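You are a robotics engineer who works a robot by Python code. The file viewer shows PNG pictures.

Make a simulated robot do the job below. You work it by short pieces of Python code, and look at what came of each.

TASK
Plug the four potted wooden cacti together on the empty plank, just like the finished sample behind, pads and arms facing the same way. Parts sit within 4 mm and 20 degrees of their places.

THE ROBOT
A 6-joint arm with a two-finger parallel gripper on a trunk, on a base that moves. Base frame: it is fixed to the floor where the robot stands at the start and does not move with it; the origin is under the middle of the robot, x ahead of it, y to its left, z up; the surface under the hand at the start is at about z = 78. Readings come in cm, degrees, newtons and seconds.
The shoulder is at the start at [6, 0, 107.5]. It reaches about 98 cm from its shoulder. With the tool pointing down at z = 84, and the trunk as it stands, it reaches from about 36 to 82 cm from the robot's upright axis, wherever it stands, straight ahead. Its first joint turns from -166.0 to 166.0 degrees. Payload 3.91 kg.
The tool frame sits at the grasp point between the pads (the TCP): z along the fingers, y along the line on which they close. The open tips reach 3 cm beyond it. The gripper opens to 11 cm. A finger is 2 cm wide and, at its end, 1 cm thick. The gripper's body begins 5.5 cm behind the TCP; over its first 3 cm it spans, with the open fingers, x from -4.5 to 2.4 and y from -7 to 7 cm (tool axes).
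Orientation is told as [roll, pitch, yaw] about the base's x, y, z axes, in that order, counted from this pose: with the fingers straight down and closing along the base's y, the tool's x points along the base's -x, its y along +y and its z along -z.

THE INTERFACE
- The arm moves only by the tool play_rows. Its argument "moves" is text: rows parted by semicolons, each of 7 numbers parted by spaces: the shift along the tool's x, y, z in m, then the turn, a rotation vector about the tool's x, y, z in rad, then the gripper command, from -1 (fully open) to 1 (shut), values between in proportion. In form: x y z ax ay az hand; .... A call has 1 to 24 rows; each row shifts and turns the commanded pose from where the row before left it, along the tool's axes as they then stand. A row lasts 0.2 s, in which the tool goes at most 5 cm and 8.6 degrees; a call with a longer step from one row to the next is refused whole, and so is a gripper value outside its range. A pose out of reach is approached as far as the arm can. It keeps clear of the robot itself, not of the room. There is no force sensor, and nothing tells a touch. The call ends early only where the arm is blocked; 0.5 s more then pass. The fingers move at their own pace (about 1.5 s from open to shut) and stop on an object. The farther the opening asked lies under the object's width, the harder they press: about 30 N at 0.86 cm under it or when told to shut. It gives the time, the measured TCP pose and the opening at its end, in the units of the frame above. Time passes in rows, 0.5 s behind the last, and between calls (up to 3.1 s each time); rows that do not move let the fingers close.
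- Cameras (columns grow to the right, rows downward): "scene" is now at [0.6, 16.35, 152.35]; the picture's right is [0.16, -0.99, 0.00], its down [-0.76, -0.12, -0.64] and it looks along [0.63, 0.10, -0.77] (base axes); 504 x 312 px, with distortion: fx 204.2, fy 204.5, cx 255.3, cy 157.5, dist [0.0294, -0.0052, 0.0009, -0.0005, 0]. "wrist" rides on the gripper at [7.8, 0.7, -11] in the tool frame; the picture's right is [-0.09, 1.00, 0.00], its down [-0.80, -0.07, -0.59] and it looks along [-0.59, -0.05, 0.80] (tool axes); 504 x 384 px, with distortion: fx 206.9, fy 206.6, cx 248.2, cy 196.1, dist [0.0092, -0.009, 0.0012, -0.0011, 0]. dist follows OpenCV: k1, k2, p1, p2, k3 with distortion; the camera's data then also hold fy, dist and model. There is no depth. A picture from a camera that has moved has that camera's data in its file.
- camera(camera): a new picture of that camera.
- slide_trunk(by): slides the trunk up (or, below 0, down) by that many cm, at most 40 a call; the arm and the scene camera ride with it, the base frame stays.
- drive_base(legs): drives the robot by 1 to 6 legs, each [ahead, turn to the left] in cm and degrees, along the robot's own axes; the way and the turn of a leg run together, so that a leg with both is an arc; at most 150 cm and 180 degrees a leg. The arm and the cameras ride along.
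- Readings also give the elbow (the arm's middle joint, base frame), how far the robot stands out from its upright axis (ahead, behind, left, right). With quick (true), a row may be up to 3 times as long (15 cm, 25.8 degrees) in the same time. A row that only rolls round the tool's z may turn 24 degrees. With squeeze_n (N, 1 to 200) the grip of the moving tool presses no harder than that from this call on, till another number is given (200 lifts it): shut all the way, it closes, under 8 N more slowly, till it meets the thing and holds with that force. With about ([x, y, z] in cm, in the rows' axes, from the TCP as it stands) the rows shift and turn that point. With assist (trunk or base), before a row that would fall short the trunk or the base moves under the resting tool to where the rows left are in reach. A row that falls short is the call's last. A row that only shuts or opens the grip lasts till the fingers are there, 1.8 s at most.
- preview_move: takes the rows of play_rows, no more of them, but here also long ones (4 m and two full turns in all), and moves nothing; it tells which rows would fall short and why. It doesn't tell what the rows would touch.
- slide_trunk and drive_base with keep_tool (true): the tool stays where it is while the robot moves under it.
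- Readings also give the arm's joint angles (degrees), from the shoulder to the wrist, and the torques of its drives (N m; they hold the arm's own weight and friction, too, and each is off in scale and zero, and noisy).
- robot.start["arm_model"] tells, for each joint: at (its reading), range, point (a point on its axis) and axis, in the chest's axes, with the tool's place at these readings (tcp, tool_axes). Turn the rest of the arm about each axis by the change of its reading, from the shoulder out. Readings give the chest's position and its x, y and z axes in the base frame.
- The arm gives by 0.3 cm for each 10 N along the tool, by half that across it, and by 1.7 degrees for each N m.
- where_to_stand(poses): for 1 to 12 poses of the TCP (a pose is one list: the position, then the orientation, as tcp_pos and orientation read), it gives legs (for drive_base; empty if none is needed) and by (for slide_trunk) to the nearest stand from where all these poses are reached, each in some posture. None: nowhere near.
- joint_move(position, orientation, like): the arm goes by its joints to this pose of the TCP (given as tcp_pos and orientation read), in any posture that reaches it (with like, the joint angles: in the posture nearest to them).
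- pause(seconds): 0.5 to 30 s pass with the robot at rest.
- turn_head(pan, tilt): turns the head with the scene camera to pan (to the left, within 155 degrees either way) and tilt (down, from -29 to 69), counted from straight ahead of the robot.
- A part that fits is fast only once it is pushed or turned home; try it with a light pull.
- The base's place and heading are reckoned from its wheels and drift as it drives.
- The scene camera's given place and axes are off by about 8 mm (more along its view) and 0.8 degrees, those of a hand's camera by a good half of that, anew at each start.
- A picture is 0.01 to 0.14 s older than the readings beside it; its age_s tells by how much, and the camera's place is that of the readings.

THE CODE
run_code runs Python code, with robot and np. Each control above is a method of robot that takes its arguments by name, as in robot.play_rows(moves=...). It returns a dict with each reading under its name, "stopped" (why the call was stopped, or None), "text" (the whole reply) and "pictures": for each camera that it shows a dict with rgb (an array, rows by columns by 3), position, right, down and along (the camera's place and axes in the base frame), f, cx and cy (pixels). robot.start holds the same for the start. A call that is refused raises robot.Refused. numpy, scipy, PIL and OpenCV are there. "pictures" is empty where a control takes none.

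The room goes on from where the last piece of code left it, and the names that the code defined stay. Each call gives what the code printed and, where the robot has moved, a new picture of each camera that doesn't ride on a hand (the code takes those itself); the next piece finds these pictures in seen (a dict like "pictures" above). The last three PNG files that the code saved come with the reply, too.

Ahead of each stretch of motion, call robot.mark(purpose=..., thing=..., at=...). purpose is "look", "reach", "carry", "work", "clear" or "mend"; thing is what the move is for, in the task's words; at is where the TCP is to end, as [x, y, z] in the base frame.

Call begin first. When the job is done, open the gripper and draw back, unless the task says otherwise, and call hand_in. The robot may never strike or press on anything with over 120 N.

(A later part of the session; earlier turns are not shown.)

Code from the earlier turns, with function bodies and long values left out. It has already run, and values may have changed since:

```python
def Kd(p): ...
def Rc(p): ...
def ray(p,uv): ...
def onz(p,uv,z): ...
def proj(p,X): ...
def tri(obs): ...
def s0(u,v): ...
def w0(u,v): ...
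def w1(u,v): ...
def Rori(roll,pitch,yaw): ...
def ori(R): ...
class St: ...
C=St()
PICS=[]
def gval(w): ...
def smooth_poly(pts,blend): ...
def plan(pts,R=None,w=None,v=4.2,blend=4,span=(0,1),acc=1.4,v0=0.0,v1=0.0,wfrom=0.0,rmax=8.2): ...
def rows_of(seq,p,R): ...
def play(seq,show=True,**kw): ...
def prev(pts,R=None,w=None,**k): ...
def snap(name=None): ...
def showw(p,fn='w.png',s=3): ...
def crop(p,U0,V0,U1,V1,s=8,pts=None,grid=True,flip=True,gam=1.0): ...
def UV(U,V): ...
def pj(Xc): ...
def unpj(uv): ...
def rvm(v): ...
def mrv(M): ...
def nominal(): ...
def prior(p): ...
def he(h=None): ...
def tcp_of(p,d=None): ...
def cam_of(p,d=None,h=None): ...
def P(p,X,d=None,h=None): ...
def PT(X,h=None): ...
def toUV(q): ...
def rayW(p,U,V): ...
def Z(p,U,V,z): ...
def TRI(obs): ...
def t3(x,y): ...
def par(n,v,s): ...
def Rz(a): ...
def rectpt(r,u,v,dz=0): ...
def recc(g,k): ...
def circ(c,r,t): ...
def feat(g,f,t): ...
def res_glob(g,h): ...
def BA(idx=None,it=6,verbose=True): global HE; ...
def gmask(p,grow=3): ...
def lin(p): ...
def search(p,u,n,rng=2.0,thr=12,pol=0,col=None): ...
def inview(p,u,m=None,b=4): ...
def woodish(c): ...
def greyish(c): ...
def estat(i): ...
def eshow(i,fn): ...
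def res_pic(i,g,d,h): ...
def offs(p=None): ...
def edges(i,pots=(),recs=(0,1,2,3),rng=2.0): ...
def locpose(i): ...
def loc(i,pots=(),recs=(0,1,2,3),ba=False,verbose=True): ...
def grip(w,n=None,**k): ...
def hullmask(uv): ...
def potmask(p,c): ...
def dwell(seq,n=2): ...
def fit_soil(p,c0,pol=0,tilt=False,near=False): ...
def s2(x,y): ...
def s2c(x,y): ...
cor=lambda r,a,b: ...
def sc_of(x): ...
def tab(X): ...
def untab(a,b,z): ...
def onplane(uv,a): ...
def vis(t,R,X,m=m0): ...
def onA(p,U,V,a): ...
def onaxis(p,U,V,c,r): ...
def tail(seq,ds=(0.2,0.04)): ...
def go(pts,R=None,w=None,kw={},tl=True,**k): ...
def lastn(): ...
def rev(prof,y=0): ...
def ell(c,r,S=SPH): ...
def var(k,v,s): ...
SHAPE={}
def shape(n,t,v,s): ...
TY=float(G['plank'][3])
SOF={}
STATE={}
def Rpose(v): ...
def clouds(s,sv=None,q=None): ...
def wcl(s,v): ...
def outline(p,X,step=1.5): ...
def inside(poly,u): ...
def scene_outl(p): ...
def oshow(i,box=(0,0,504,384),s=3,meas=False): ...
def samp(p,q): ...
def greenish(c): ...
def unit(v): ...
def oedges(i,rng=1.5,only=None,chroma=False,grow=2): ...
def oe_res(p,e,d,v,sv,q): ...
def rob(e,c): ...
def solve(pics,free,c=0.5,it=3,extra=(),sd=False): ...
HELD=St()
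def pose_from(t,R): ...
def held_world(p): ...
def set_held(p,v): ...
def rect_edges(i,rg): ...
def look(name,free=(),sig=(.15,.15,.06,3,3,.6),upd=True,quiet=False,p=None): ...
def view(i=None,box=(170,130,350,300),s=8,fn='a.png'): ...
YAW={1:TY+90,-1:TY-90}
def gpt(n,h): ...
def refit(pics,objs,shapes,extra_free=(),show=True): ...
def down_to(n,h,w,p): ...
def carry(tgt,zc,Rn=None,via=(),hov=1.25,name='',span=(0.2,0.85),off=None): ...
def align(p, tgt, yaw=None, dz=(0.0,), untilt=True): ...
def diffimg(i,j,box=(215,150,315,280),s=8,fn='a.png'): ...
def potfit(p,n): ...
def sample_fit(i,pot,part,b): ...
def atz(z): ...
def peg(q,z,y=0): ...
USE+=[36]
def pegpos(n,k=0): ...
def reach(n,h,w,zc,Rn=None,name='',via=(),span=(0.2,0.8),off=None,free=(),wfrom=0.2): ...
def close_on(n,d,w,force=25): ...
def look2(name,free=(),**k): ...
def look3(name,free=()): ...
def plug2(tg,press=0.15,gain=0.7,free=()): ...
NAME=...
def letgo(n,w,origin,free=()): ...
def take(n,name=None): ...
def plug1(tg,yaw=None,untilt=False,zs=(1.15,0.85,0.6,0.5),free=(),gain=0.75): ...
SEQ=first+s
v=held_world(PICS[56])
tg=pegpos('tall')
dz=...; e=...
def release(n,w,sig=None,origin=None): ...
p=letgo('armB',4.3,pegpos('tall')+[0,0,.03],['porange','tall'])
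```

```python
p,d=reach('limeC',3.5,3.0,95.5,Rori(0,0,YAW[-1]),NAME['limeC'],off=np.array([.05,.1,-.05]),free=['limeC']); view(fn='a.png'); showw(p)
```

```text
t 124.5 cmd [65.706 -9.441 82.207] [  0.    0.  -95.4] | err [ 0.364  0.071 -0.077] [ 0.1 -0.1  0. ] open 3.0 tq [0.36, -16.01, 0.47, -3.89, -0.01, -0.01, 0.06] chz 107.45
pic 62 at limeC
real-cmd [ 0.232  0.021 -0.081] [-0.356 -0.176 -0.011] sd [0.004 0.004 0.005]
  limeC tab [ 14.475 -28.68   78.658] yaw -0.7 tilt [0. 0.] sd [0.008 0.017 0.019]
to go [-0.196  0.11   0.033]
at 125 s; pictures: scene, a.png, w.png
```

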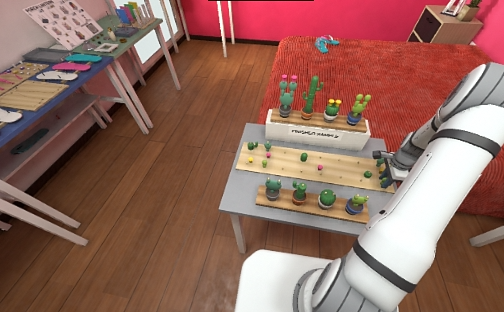

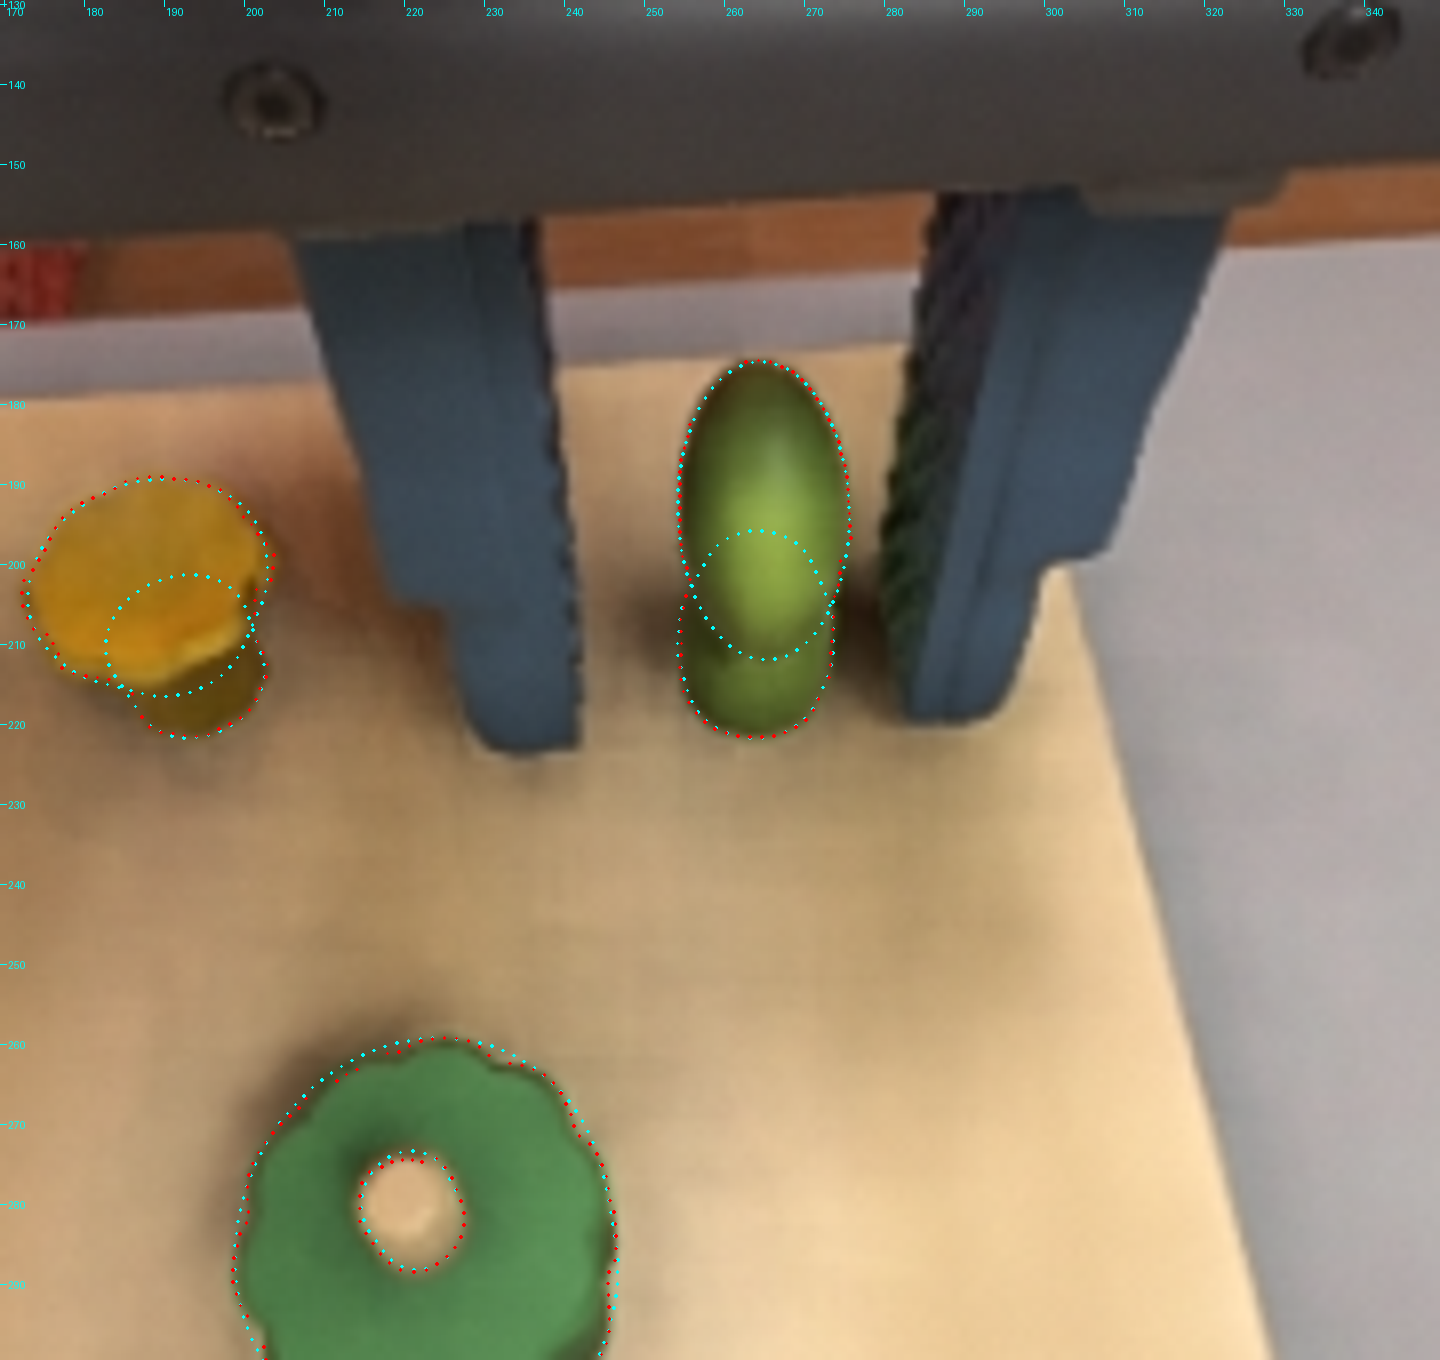

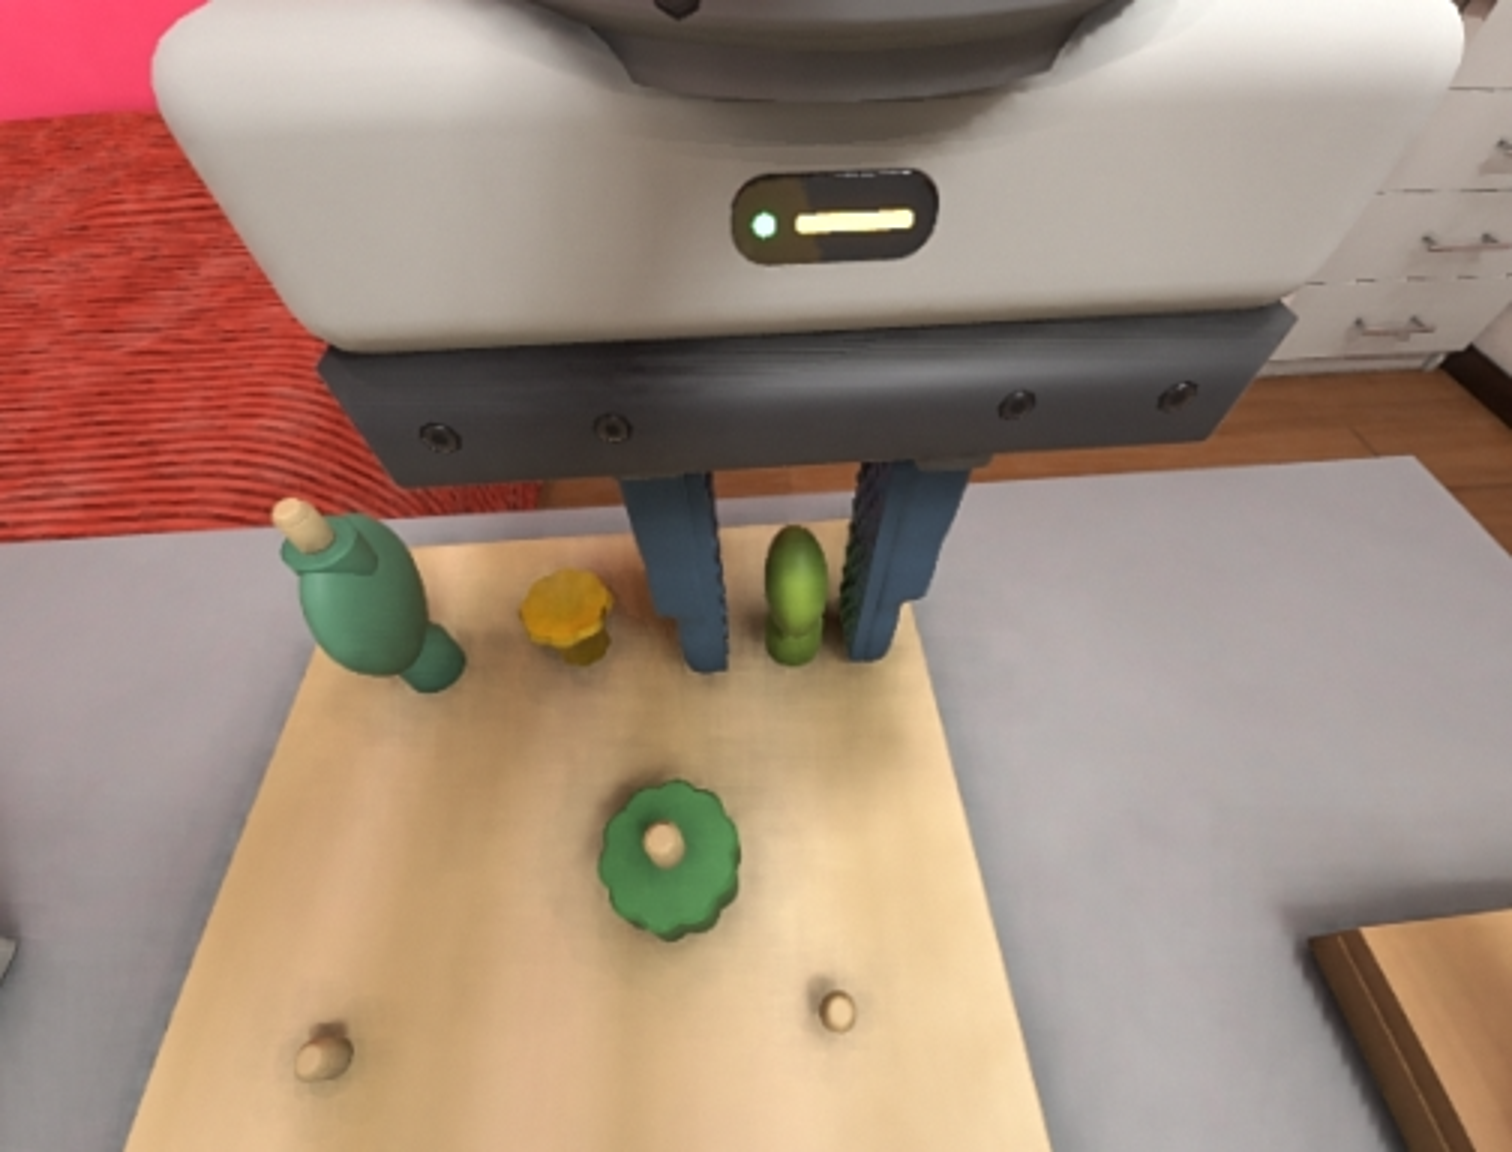

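```python
USE.append(62); refit(USE,['limeC0','limeA0'],['lime'],[('c',62)])
p=close_on('limeC',d*[.7,.7,0],2.3); view(fn='a.png')
OFF=np.array([.12,.09,-.04])
carry(pegpos('limeB',-1),92.5,name=NAME['limeC'],hov=3.0)
p=look3('limeC over limeB',free=['limeB']); view(fn='b.png')
print('hole - peg',held_world(p)[:3]-pegpos('limeB',-1),HELD.t)
```

```text
limeC0 [ 14.488 -28.702  78.65   -0.442   0.      0.   ] [0.004 0.004 0.008 0.731 0.01  0.01 ]
limeA0 [14.494 20.497 78.645 -0.672  0.     0.   ] [0.005 0.004 0.008 0.734 0.01  0.01 ]
s_lime [0.745 1.181 1.531 2.945 0.777] [0.006 0.005 0.012 0.01  0.003]
t 125.5 cmd [65.569 -9.364 82.207] [  0.    0.  -95.4] | err [0.151 0.054 0.033] [ 0.1 -0.1  0. ] open 1.42 tq [0.0, -15.3, 0.55, -4.24, 0.05, 0.07, 0.08] chz 107.46
pic 63 limeC gripped
in hand before [-0.012  0.068  3.533]
real-cmd [ 0.173  0.063 -0.024] [-0.329 -0.138 -0.021] sd [0.004 0.004 0.004]
  held limeC tab [ 14.47  -28.676  78.647] yaw -0.5 tilt [ 0.084 -0.159] | change [-0.015  0.028 -0.003 -0.08   0.084 -0.159] sd [0.017 0.012 0.015 1.974 0.516 0.396] n 16 mad 0.04
in hand [0.014 0.051 3.535]
t 128.6 cmd [52.337  3.987 95.98 ] [  0.    0.  -95.4] | err [ 0.143  0.083 -0.14 ] [ 0.1 -0.1  0. ] open 1.43 tq [-0.02, -8.16, 0.44, -4.08, 0.09, 0.1, 0.11] chz 107.45
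pic 64 limeC over limeB
real-cmd [ 0.07   0.071 -0.112] [-0.303 -0.129  0.061] sd [0.01  0.011 0.015]
  limeB tab [ -0.028 -15.098  83.277] yaw -0.7 tilt [-0.492  0.385] sd [0.016 0.032 0.019]
  held limeC tab [ -0.093 -16.636  92.334] yaw -0.2 tilt [0.265 0.258] | change [-0.023  0.004  0.001  0.274  0.155  0.407] sd [0.017 0.016 0.025 2.838 0.363 0.432] n 20 mad 0.05
hole - peg [-0.066 -0.076  2.916] [0.014 0.051 3.535]
at 129 s; pictures: scene, a.png, b.png
```

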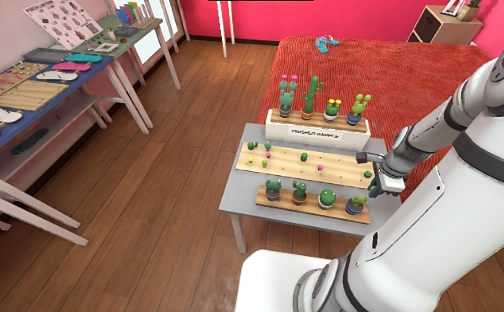

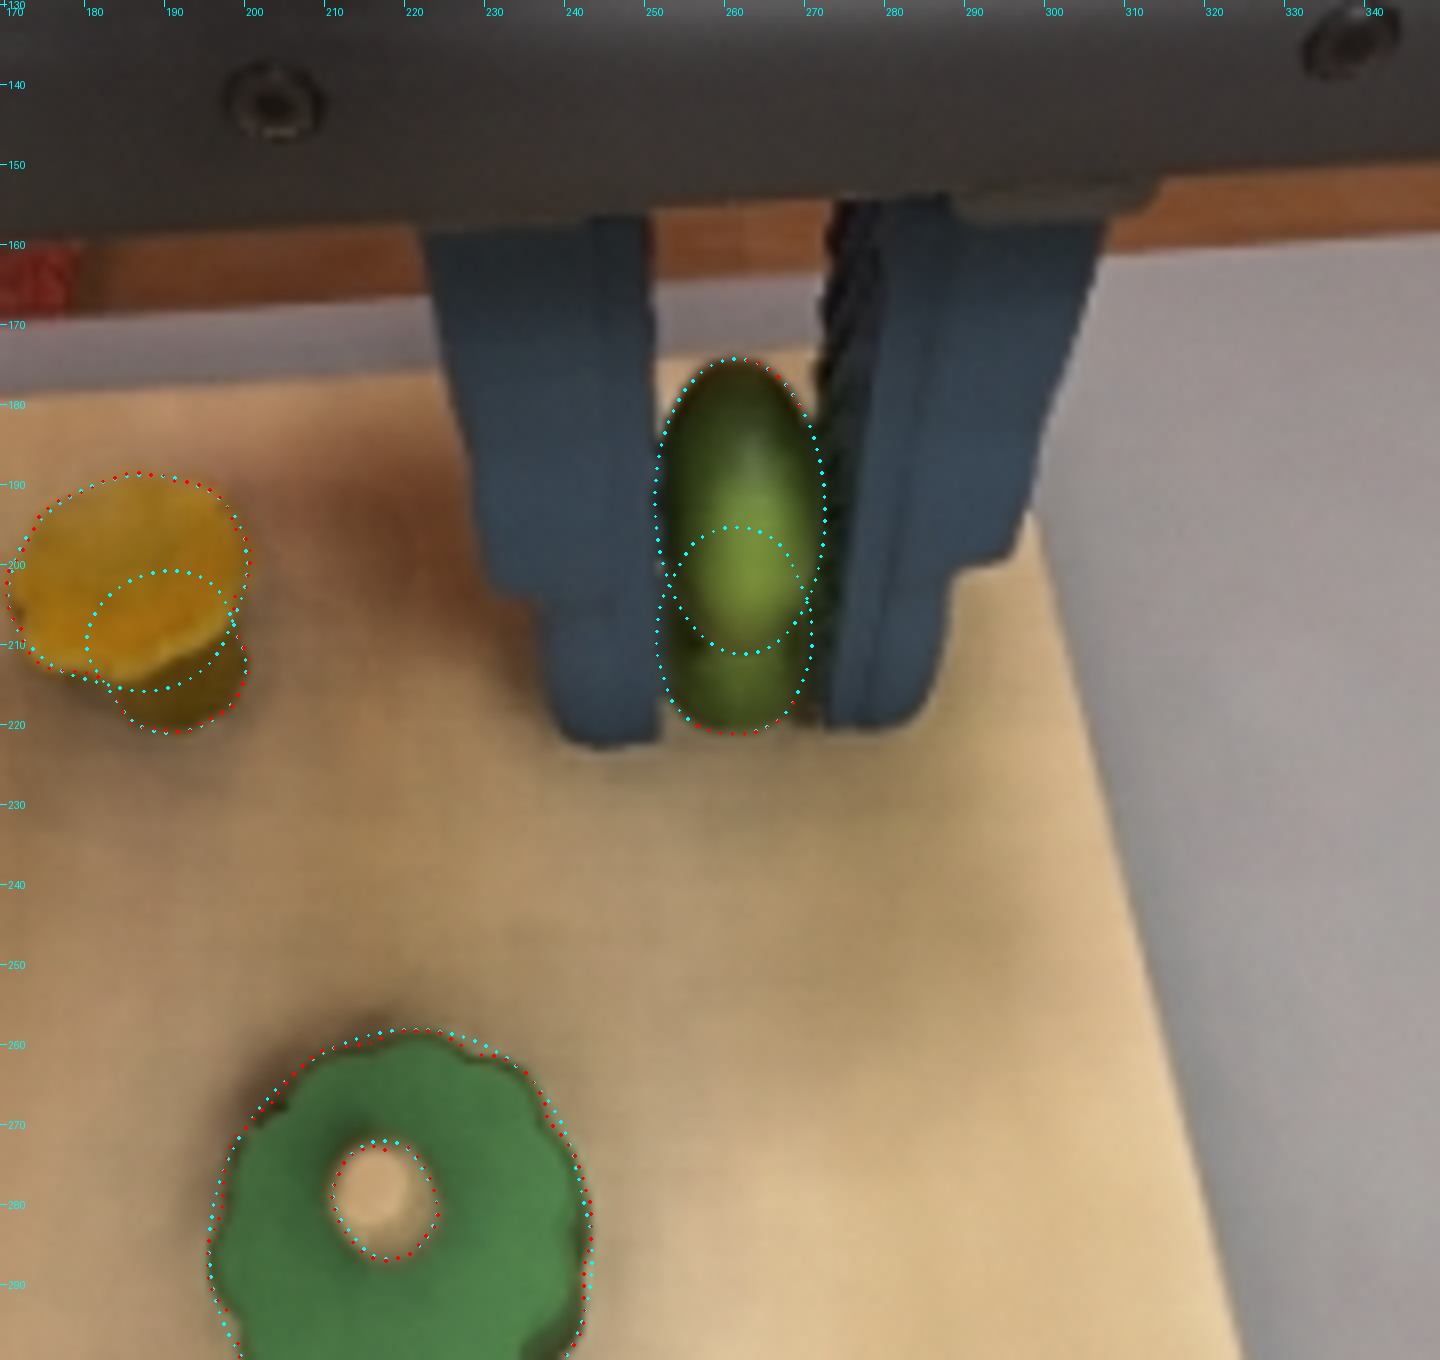

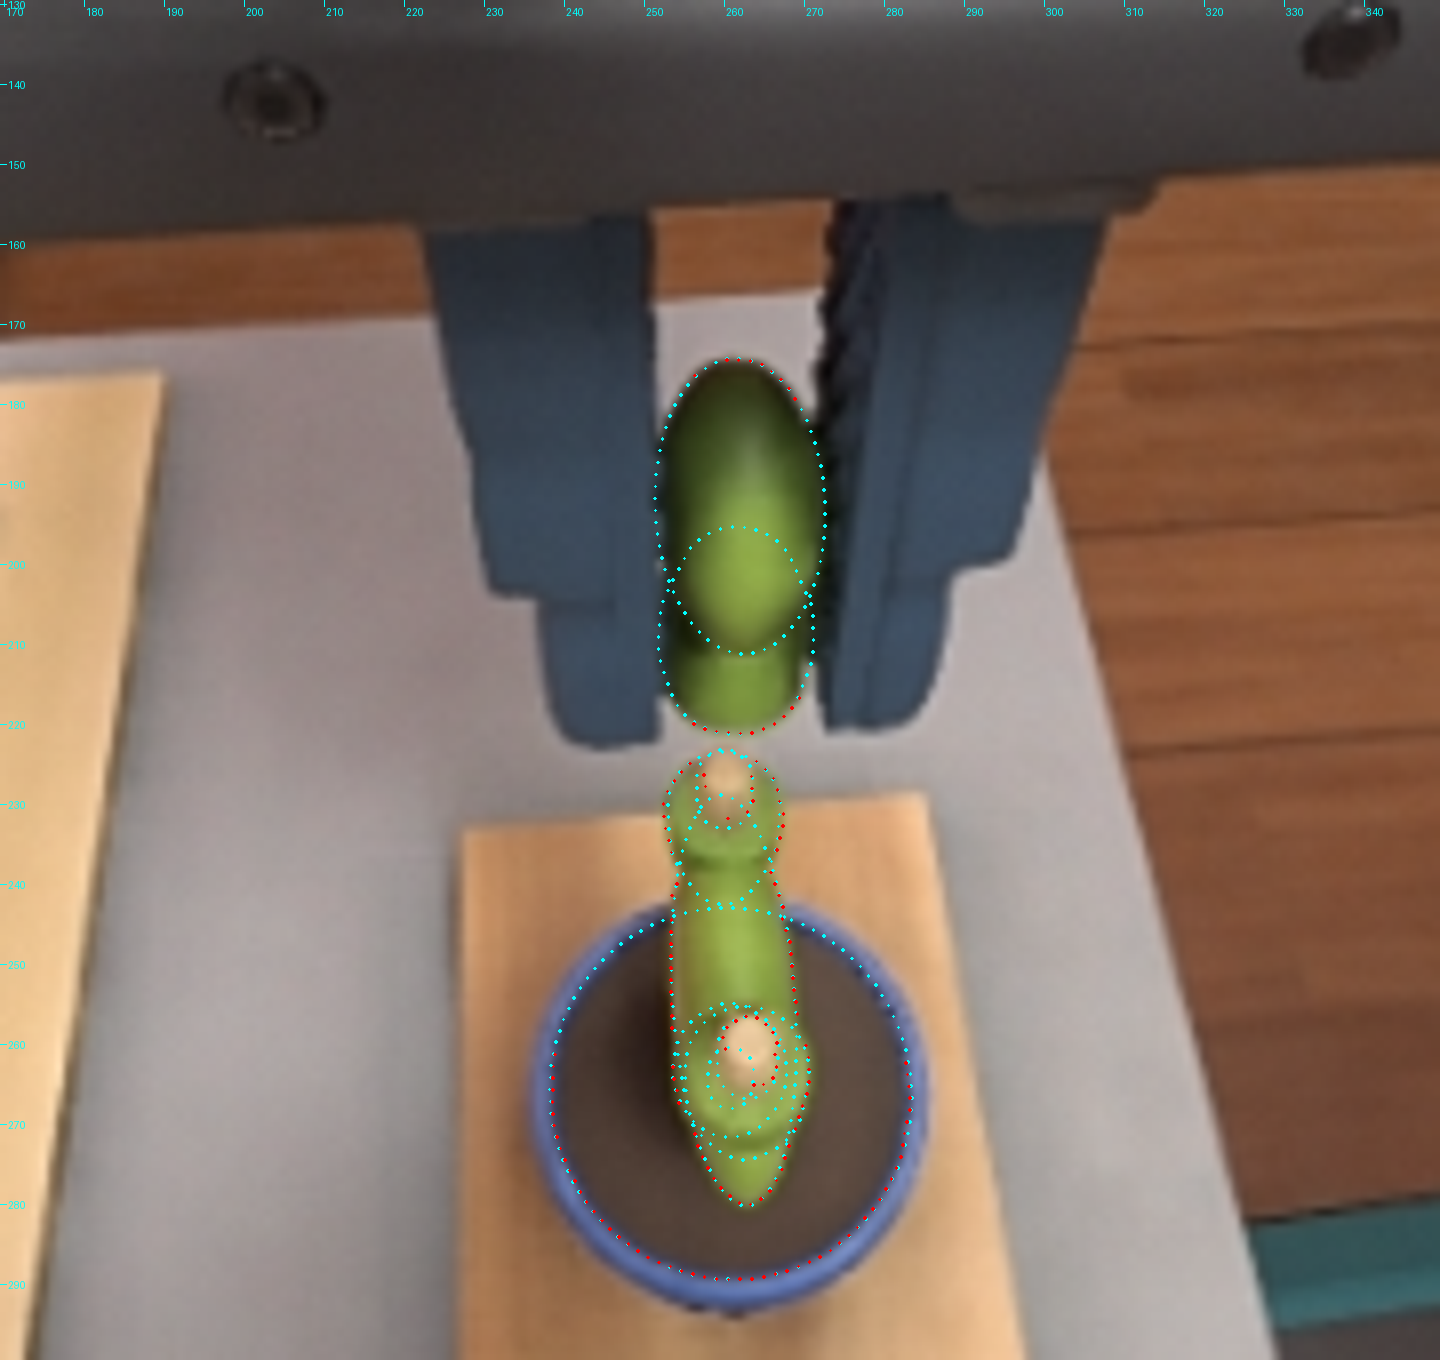

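```python
SITE=[]
def to_height(tg,zs):
    p=PICS[-1]; mean=(np.sum(SITE,0)+0.7*OFF)/(len(SITE)+0.7); t,R=tcp_of(p); rel=R@HELD.t
    play([(tg+[0,0,z]-rel-mean,C.R,C.g) for z in zs]); return mean
def stage(tg,zs,name,free=(),add=True):
    mean=to_height(tg,zs); p=look3(HELD.n+' '+name,free); e=held_world(p)[:3]-tg; dz=e[2]-zs[-1]
    if add and dz<0.2: SITE.append(offs(p)[0])
    print('>> hole - peg',e,'z above plan %.2f'%dz); return e,dz
def plug(parent,k=0,dz0=0.0,press=0.12,hover=True):
    SITE.clear(); SITE.append(offs(PICS[-1])[0]); tg=pegpos(parent,k)+[0,0,dz0]
    if hover:
        h=held_world(PICS[-1])[2]-tg[2]; stage(tg,[h-0.45*(h-1.3),h-0.85*(h-1.3),1.35,1.3],'hover')
    e,dz=stage(tg,(1.1,0.85,0.65,0.6),'entered',[parent])
    if e[2]>0.82: print('NOT ENTERED?'); return False
    robot.mark(purpose='work',thing=NAME[HELD.n],at=list(C.p-[0,0,.6]))
    e,dz=stage(tg,(0.3,0.03,-press),'home',[parent],add=False); return e[2]<0.15
USE.append(64); refit(USE,['limeB1','pblue1'],['limeB'],[('c',64)])
ok=plug('limeB',-1); print(ok); view()
```

```text
limeB1 [ -0.015 -15.045  83.265  -0.839   0.301   0.115] [0.01  0.019 0.014 0.106 0.188 0.106]
pblue1 [ -0.032 -15.085  78.809   5.435   0.      0.   ] [0.006 0.007 0.007 0.01  0.01  0.01 ]
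s_limeB [0.734 2.351 2.727 3.906 0.786 1.507 6.125 0.659] [0.005 0.007 0.045 0.034 0.005 0.006 0.011 0.003]
t 129.5 cmd [52.37   4.032 94.301] [  0.    0.  -95.4] | err [ 0.22   0.108 -0.131] [ 0.  -0.1  0. ] open 1.43 tq [0.14, -9.13, 0.12, -3.64, -0.07, -0.03, 0.12] chz 107.45
pic 65 limeC hover
real-cmd [ 0.063  0.024 -0.143] [-0.245 -0.102  0.06 ] sd [0.006 0.008 0.013]
  held limeC tab [ -0.042 -16.639  90.623] yaw -0.3 tilt [ 0.215 -0.114] | change [ 0.004 -0.004  0.     0.177  0.047  0.008] sd [0.079 0.077 0.025 2.859 1.324 1.246] n 8 mad 0.05
>> hole - peg [-0.03 -0.05  1.24] z above plan -0.06
t 130.5 cmd [52.382  4.048 93.623] [  0.    0.  -95.4] | err [ 0.048  0.002 -0.133] [ 0.1 -0.1  0. ] open 1.43 tq [0.29, -8.05, 0.11, -3.51, 0.0, -0.08, 0.13] chz 107.45
pic 66 limeC entered
real-cmd [-0.017  0.076 -0.055] [-0.275 -0.15   0.068] sd [0.008 0.008 0.014]
  limeB tab [ -0.015 -15.081  83.274] yaw -0.3 tilt [-0.175 -0.223] sd [0.013 0.028 0.02 ]
  held limeC tab [ -0.112 -16.579  90.033] yaw -0.1 tilt [ 0.208 -0.136] | change [ 0.005 -0.005  0.001  0.354  0.071  0.034] sd [0.079 0.077 0.025 2.834 1.313 1.239] n 11 mad 0.06
>> hole - peg [-0.094  0.017  0.65 ] z above plan 0.05
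t 131.3 cmd [52.405  4.045 92.889] [  0.    0.  -95.4] | err [ 0.225  0.075 -0.039] [ 0.  -0.1  0. ] open 1.43 tq [0.08, -8.84, 0.16, -3.74, -0.01, 0.15, 0.18] chz 107.45
pic 67 limeC home
real-cmd [ 0.084  0.079 -0.013] [-0.264 -0.137  0.043] sd [0.008 0.008 0.014]
  limeB tab [ -0.032 -15.049  83.272] yaw -0.4 tilt [0.388 0.359] sd [0.014 0.028 0.02 ]
  held limeC tab [  0.009 -16.566  89.342] yaw -0.2 tilt [ 0.177 -0.159] | change [ 0.004 -0.004  0.001  0.239  0.028 -0.002] sd [0.079 0.077 0.025 2.858 1.318 1.242] n 9 mad 0.05
>> hole - peg [ 0.029  0.017 -0.041] z above plan 0.08
True
at 131 s; pictures: scene, a.png
```

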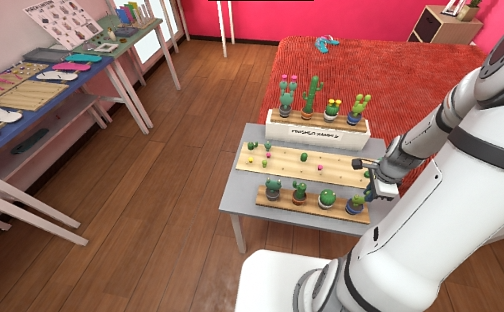

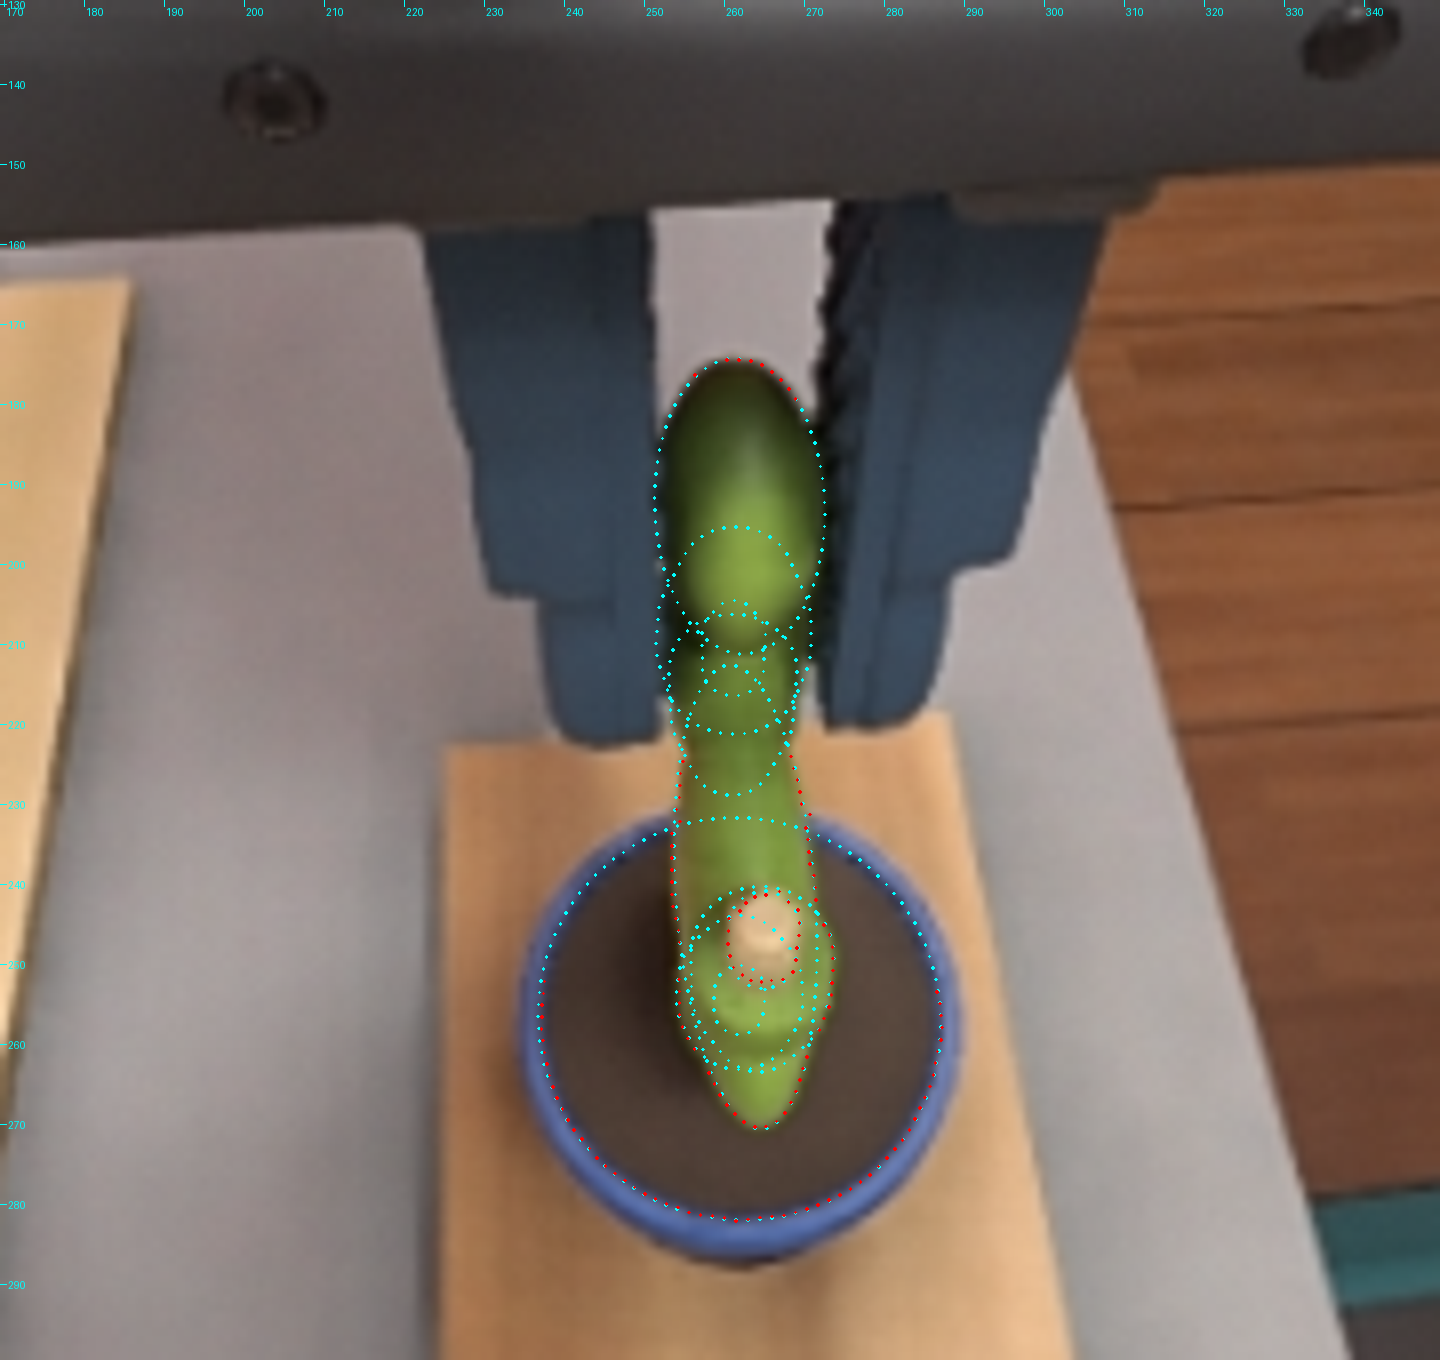

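```python
p=letgo('limeC',3.0,pegpos('limeB',-1),['limeB']); view(fn='a.png')
p,d=reach('limeA',3.55,3.0,97,Rori(0,0,YAW[-1]),NAME['limeA'],off=np.array([.1,.1,-.15]),via=[untab(9,-4,97)],free=['limeA']); view(fn='b.png')
assert np.abs(d).max()<0.4
p=close_on('limeA',d*[.7,.7,0],2.3)
carry(pegpos('limeB',1),93.5,name=NAME['limeA'],hov=3.0,via=[untab(9,-7,0)])
p=look3('limeA over limeB',free=['limeB','limeC']); view(fn='c.png')
print('hole - peg',held_world(p)[:3]-pegpos('limeB',1),HELD.t)
```

```text
t 132.1 cmd [52.405  4.045 92.889] [  0.    0.  -95.4] | err [ 0.235  0.075 -0.059] [ 0.  -0.1  0. ] open 3.01 tq [-0.37, -9.14, 0.49, -3.66, -0.02, 0.02, 0.1] chz 107.45
pic 68 limeC released
real-cmd [ 0.1    0.088 -0.019] [-0.255 -0.101  0.054] sd [0.008 0.008 0.014]
  limeC tab [  0.004 -16.583  89.352] yaw -1.7 tilt [-1.824  0.414] sd [0.02  0.05  0.037]
  limeB tab [ -0.029 -15.06   83.273] yaw -0.8 tilt [0.252 0.238] sd [0.013 0.027 0.02 ]
t 136.2 cmd [70.319 39.544 82.345] [  0.    0.  -95.4] | err [ 0.111  0.106 -0.295] [ 0.  -0.1  0. ] open 3.01 tq [0.1, -15.51, 0.27, -3.7, 0.0, -0.09, 0.08] chz 107.45
pic 69 at limeA
real-cmd [-0.038  0.082 -0.279] [-0.287 -0.094  0.149] sd [0.004 0.003 0.004]
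  limeA tab [14.485 20.521 78.648] yaw -1.7 tilt [0. 0.] sd [0.007 0.016 0.019]
to go [0.131 0.042 0.132]
t 137.4 cmd [70.41  39.573 82.345] [  0.    0.  -95.4] | err [ 0.06   0.117 -0.255] [ 0.  -0.1 -0.1] open 1.44 tq [0.08, -14.87, -0.16, -3.49, -0.05, 0.16, 0.1] chz 107.46
pic 70 limeA gripped
in hand before [-0.022  0.069  3.489]
real-cmd [-0.007  0.136 -0.209] [-0.3   -0.109  0.146] sd [0.004 0.003 0.004]
  held limeA tab [14.471 20.537 78.647] yaw -1.6 tilt [0.353 0.083] | change [-0.013  0.017 -0.001  0.077  0.353  0.084] sd [0.016 0.012 0.015 1.971 0.306 0.426] n 17 mad 0.05
in hand [-0.006  0.055  3.49 ]
t 141.6 cmd [52.673  7.009 95.934] [  0.    0.  -95.4] | err [ 0.047 -0.019 -0.014] [ 0.  -0.1 -0.1] open 1.42 tq [0.51, -7.83, 0.7, -3.67, 0.01, -0.05, 0.1] chz 107.45
pic 71 limeA over limeB
real-cmd [ 0.04   0.023 -0.038] [-0.303 -0.037 -0.009] sd [0.01  0.01  0.014]
  limeB tab [  0.001 -15.115  83.276] yaw -0.4 tilt [-0.428  0.164] sd [0.016 0.029 0.02 ]
  limeC tab [  0.001 -16.593  89.387] yaw -0.5 tilt [0. 0.] sd [0.06 0.06 0.04]
  held limeA tab [ -0.075 -13.669  92.406] yaw -1.7 tilt [0.237 0.429] | change [-0.026  0.003 -0.     0.029 -0.113  0.274] sd [0.047 0.047 0.025 2.976 1.294 0.944] n 7 mad 0.02
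hole - peg [-0.084 -0.101  3.017] [-0.006  0.055  3.49 ]
at 142 s; pictures: scene, a.png, b.png, c.png
```

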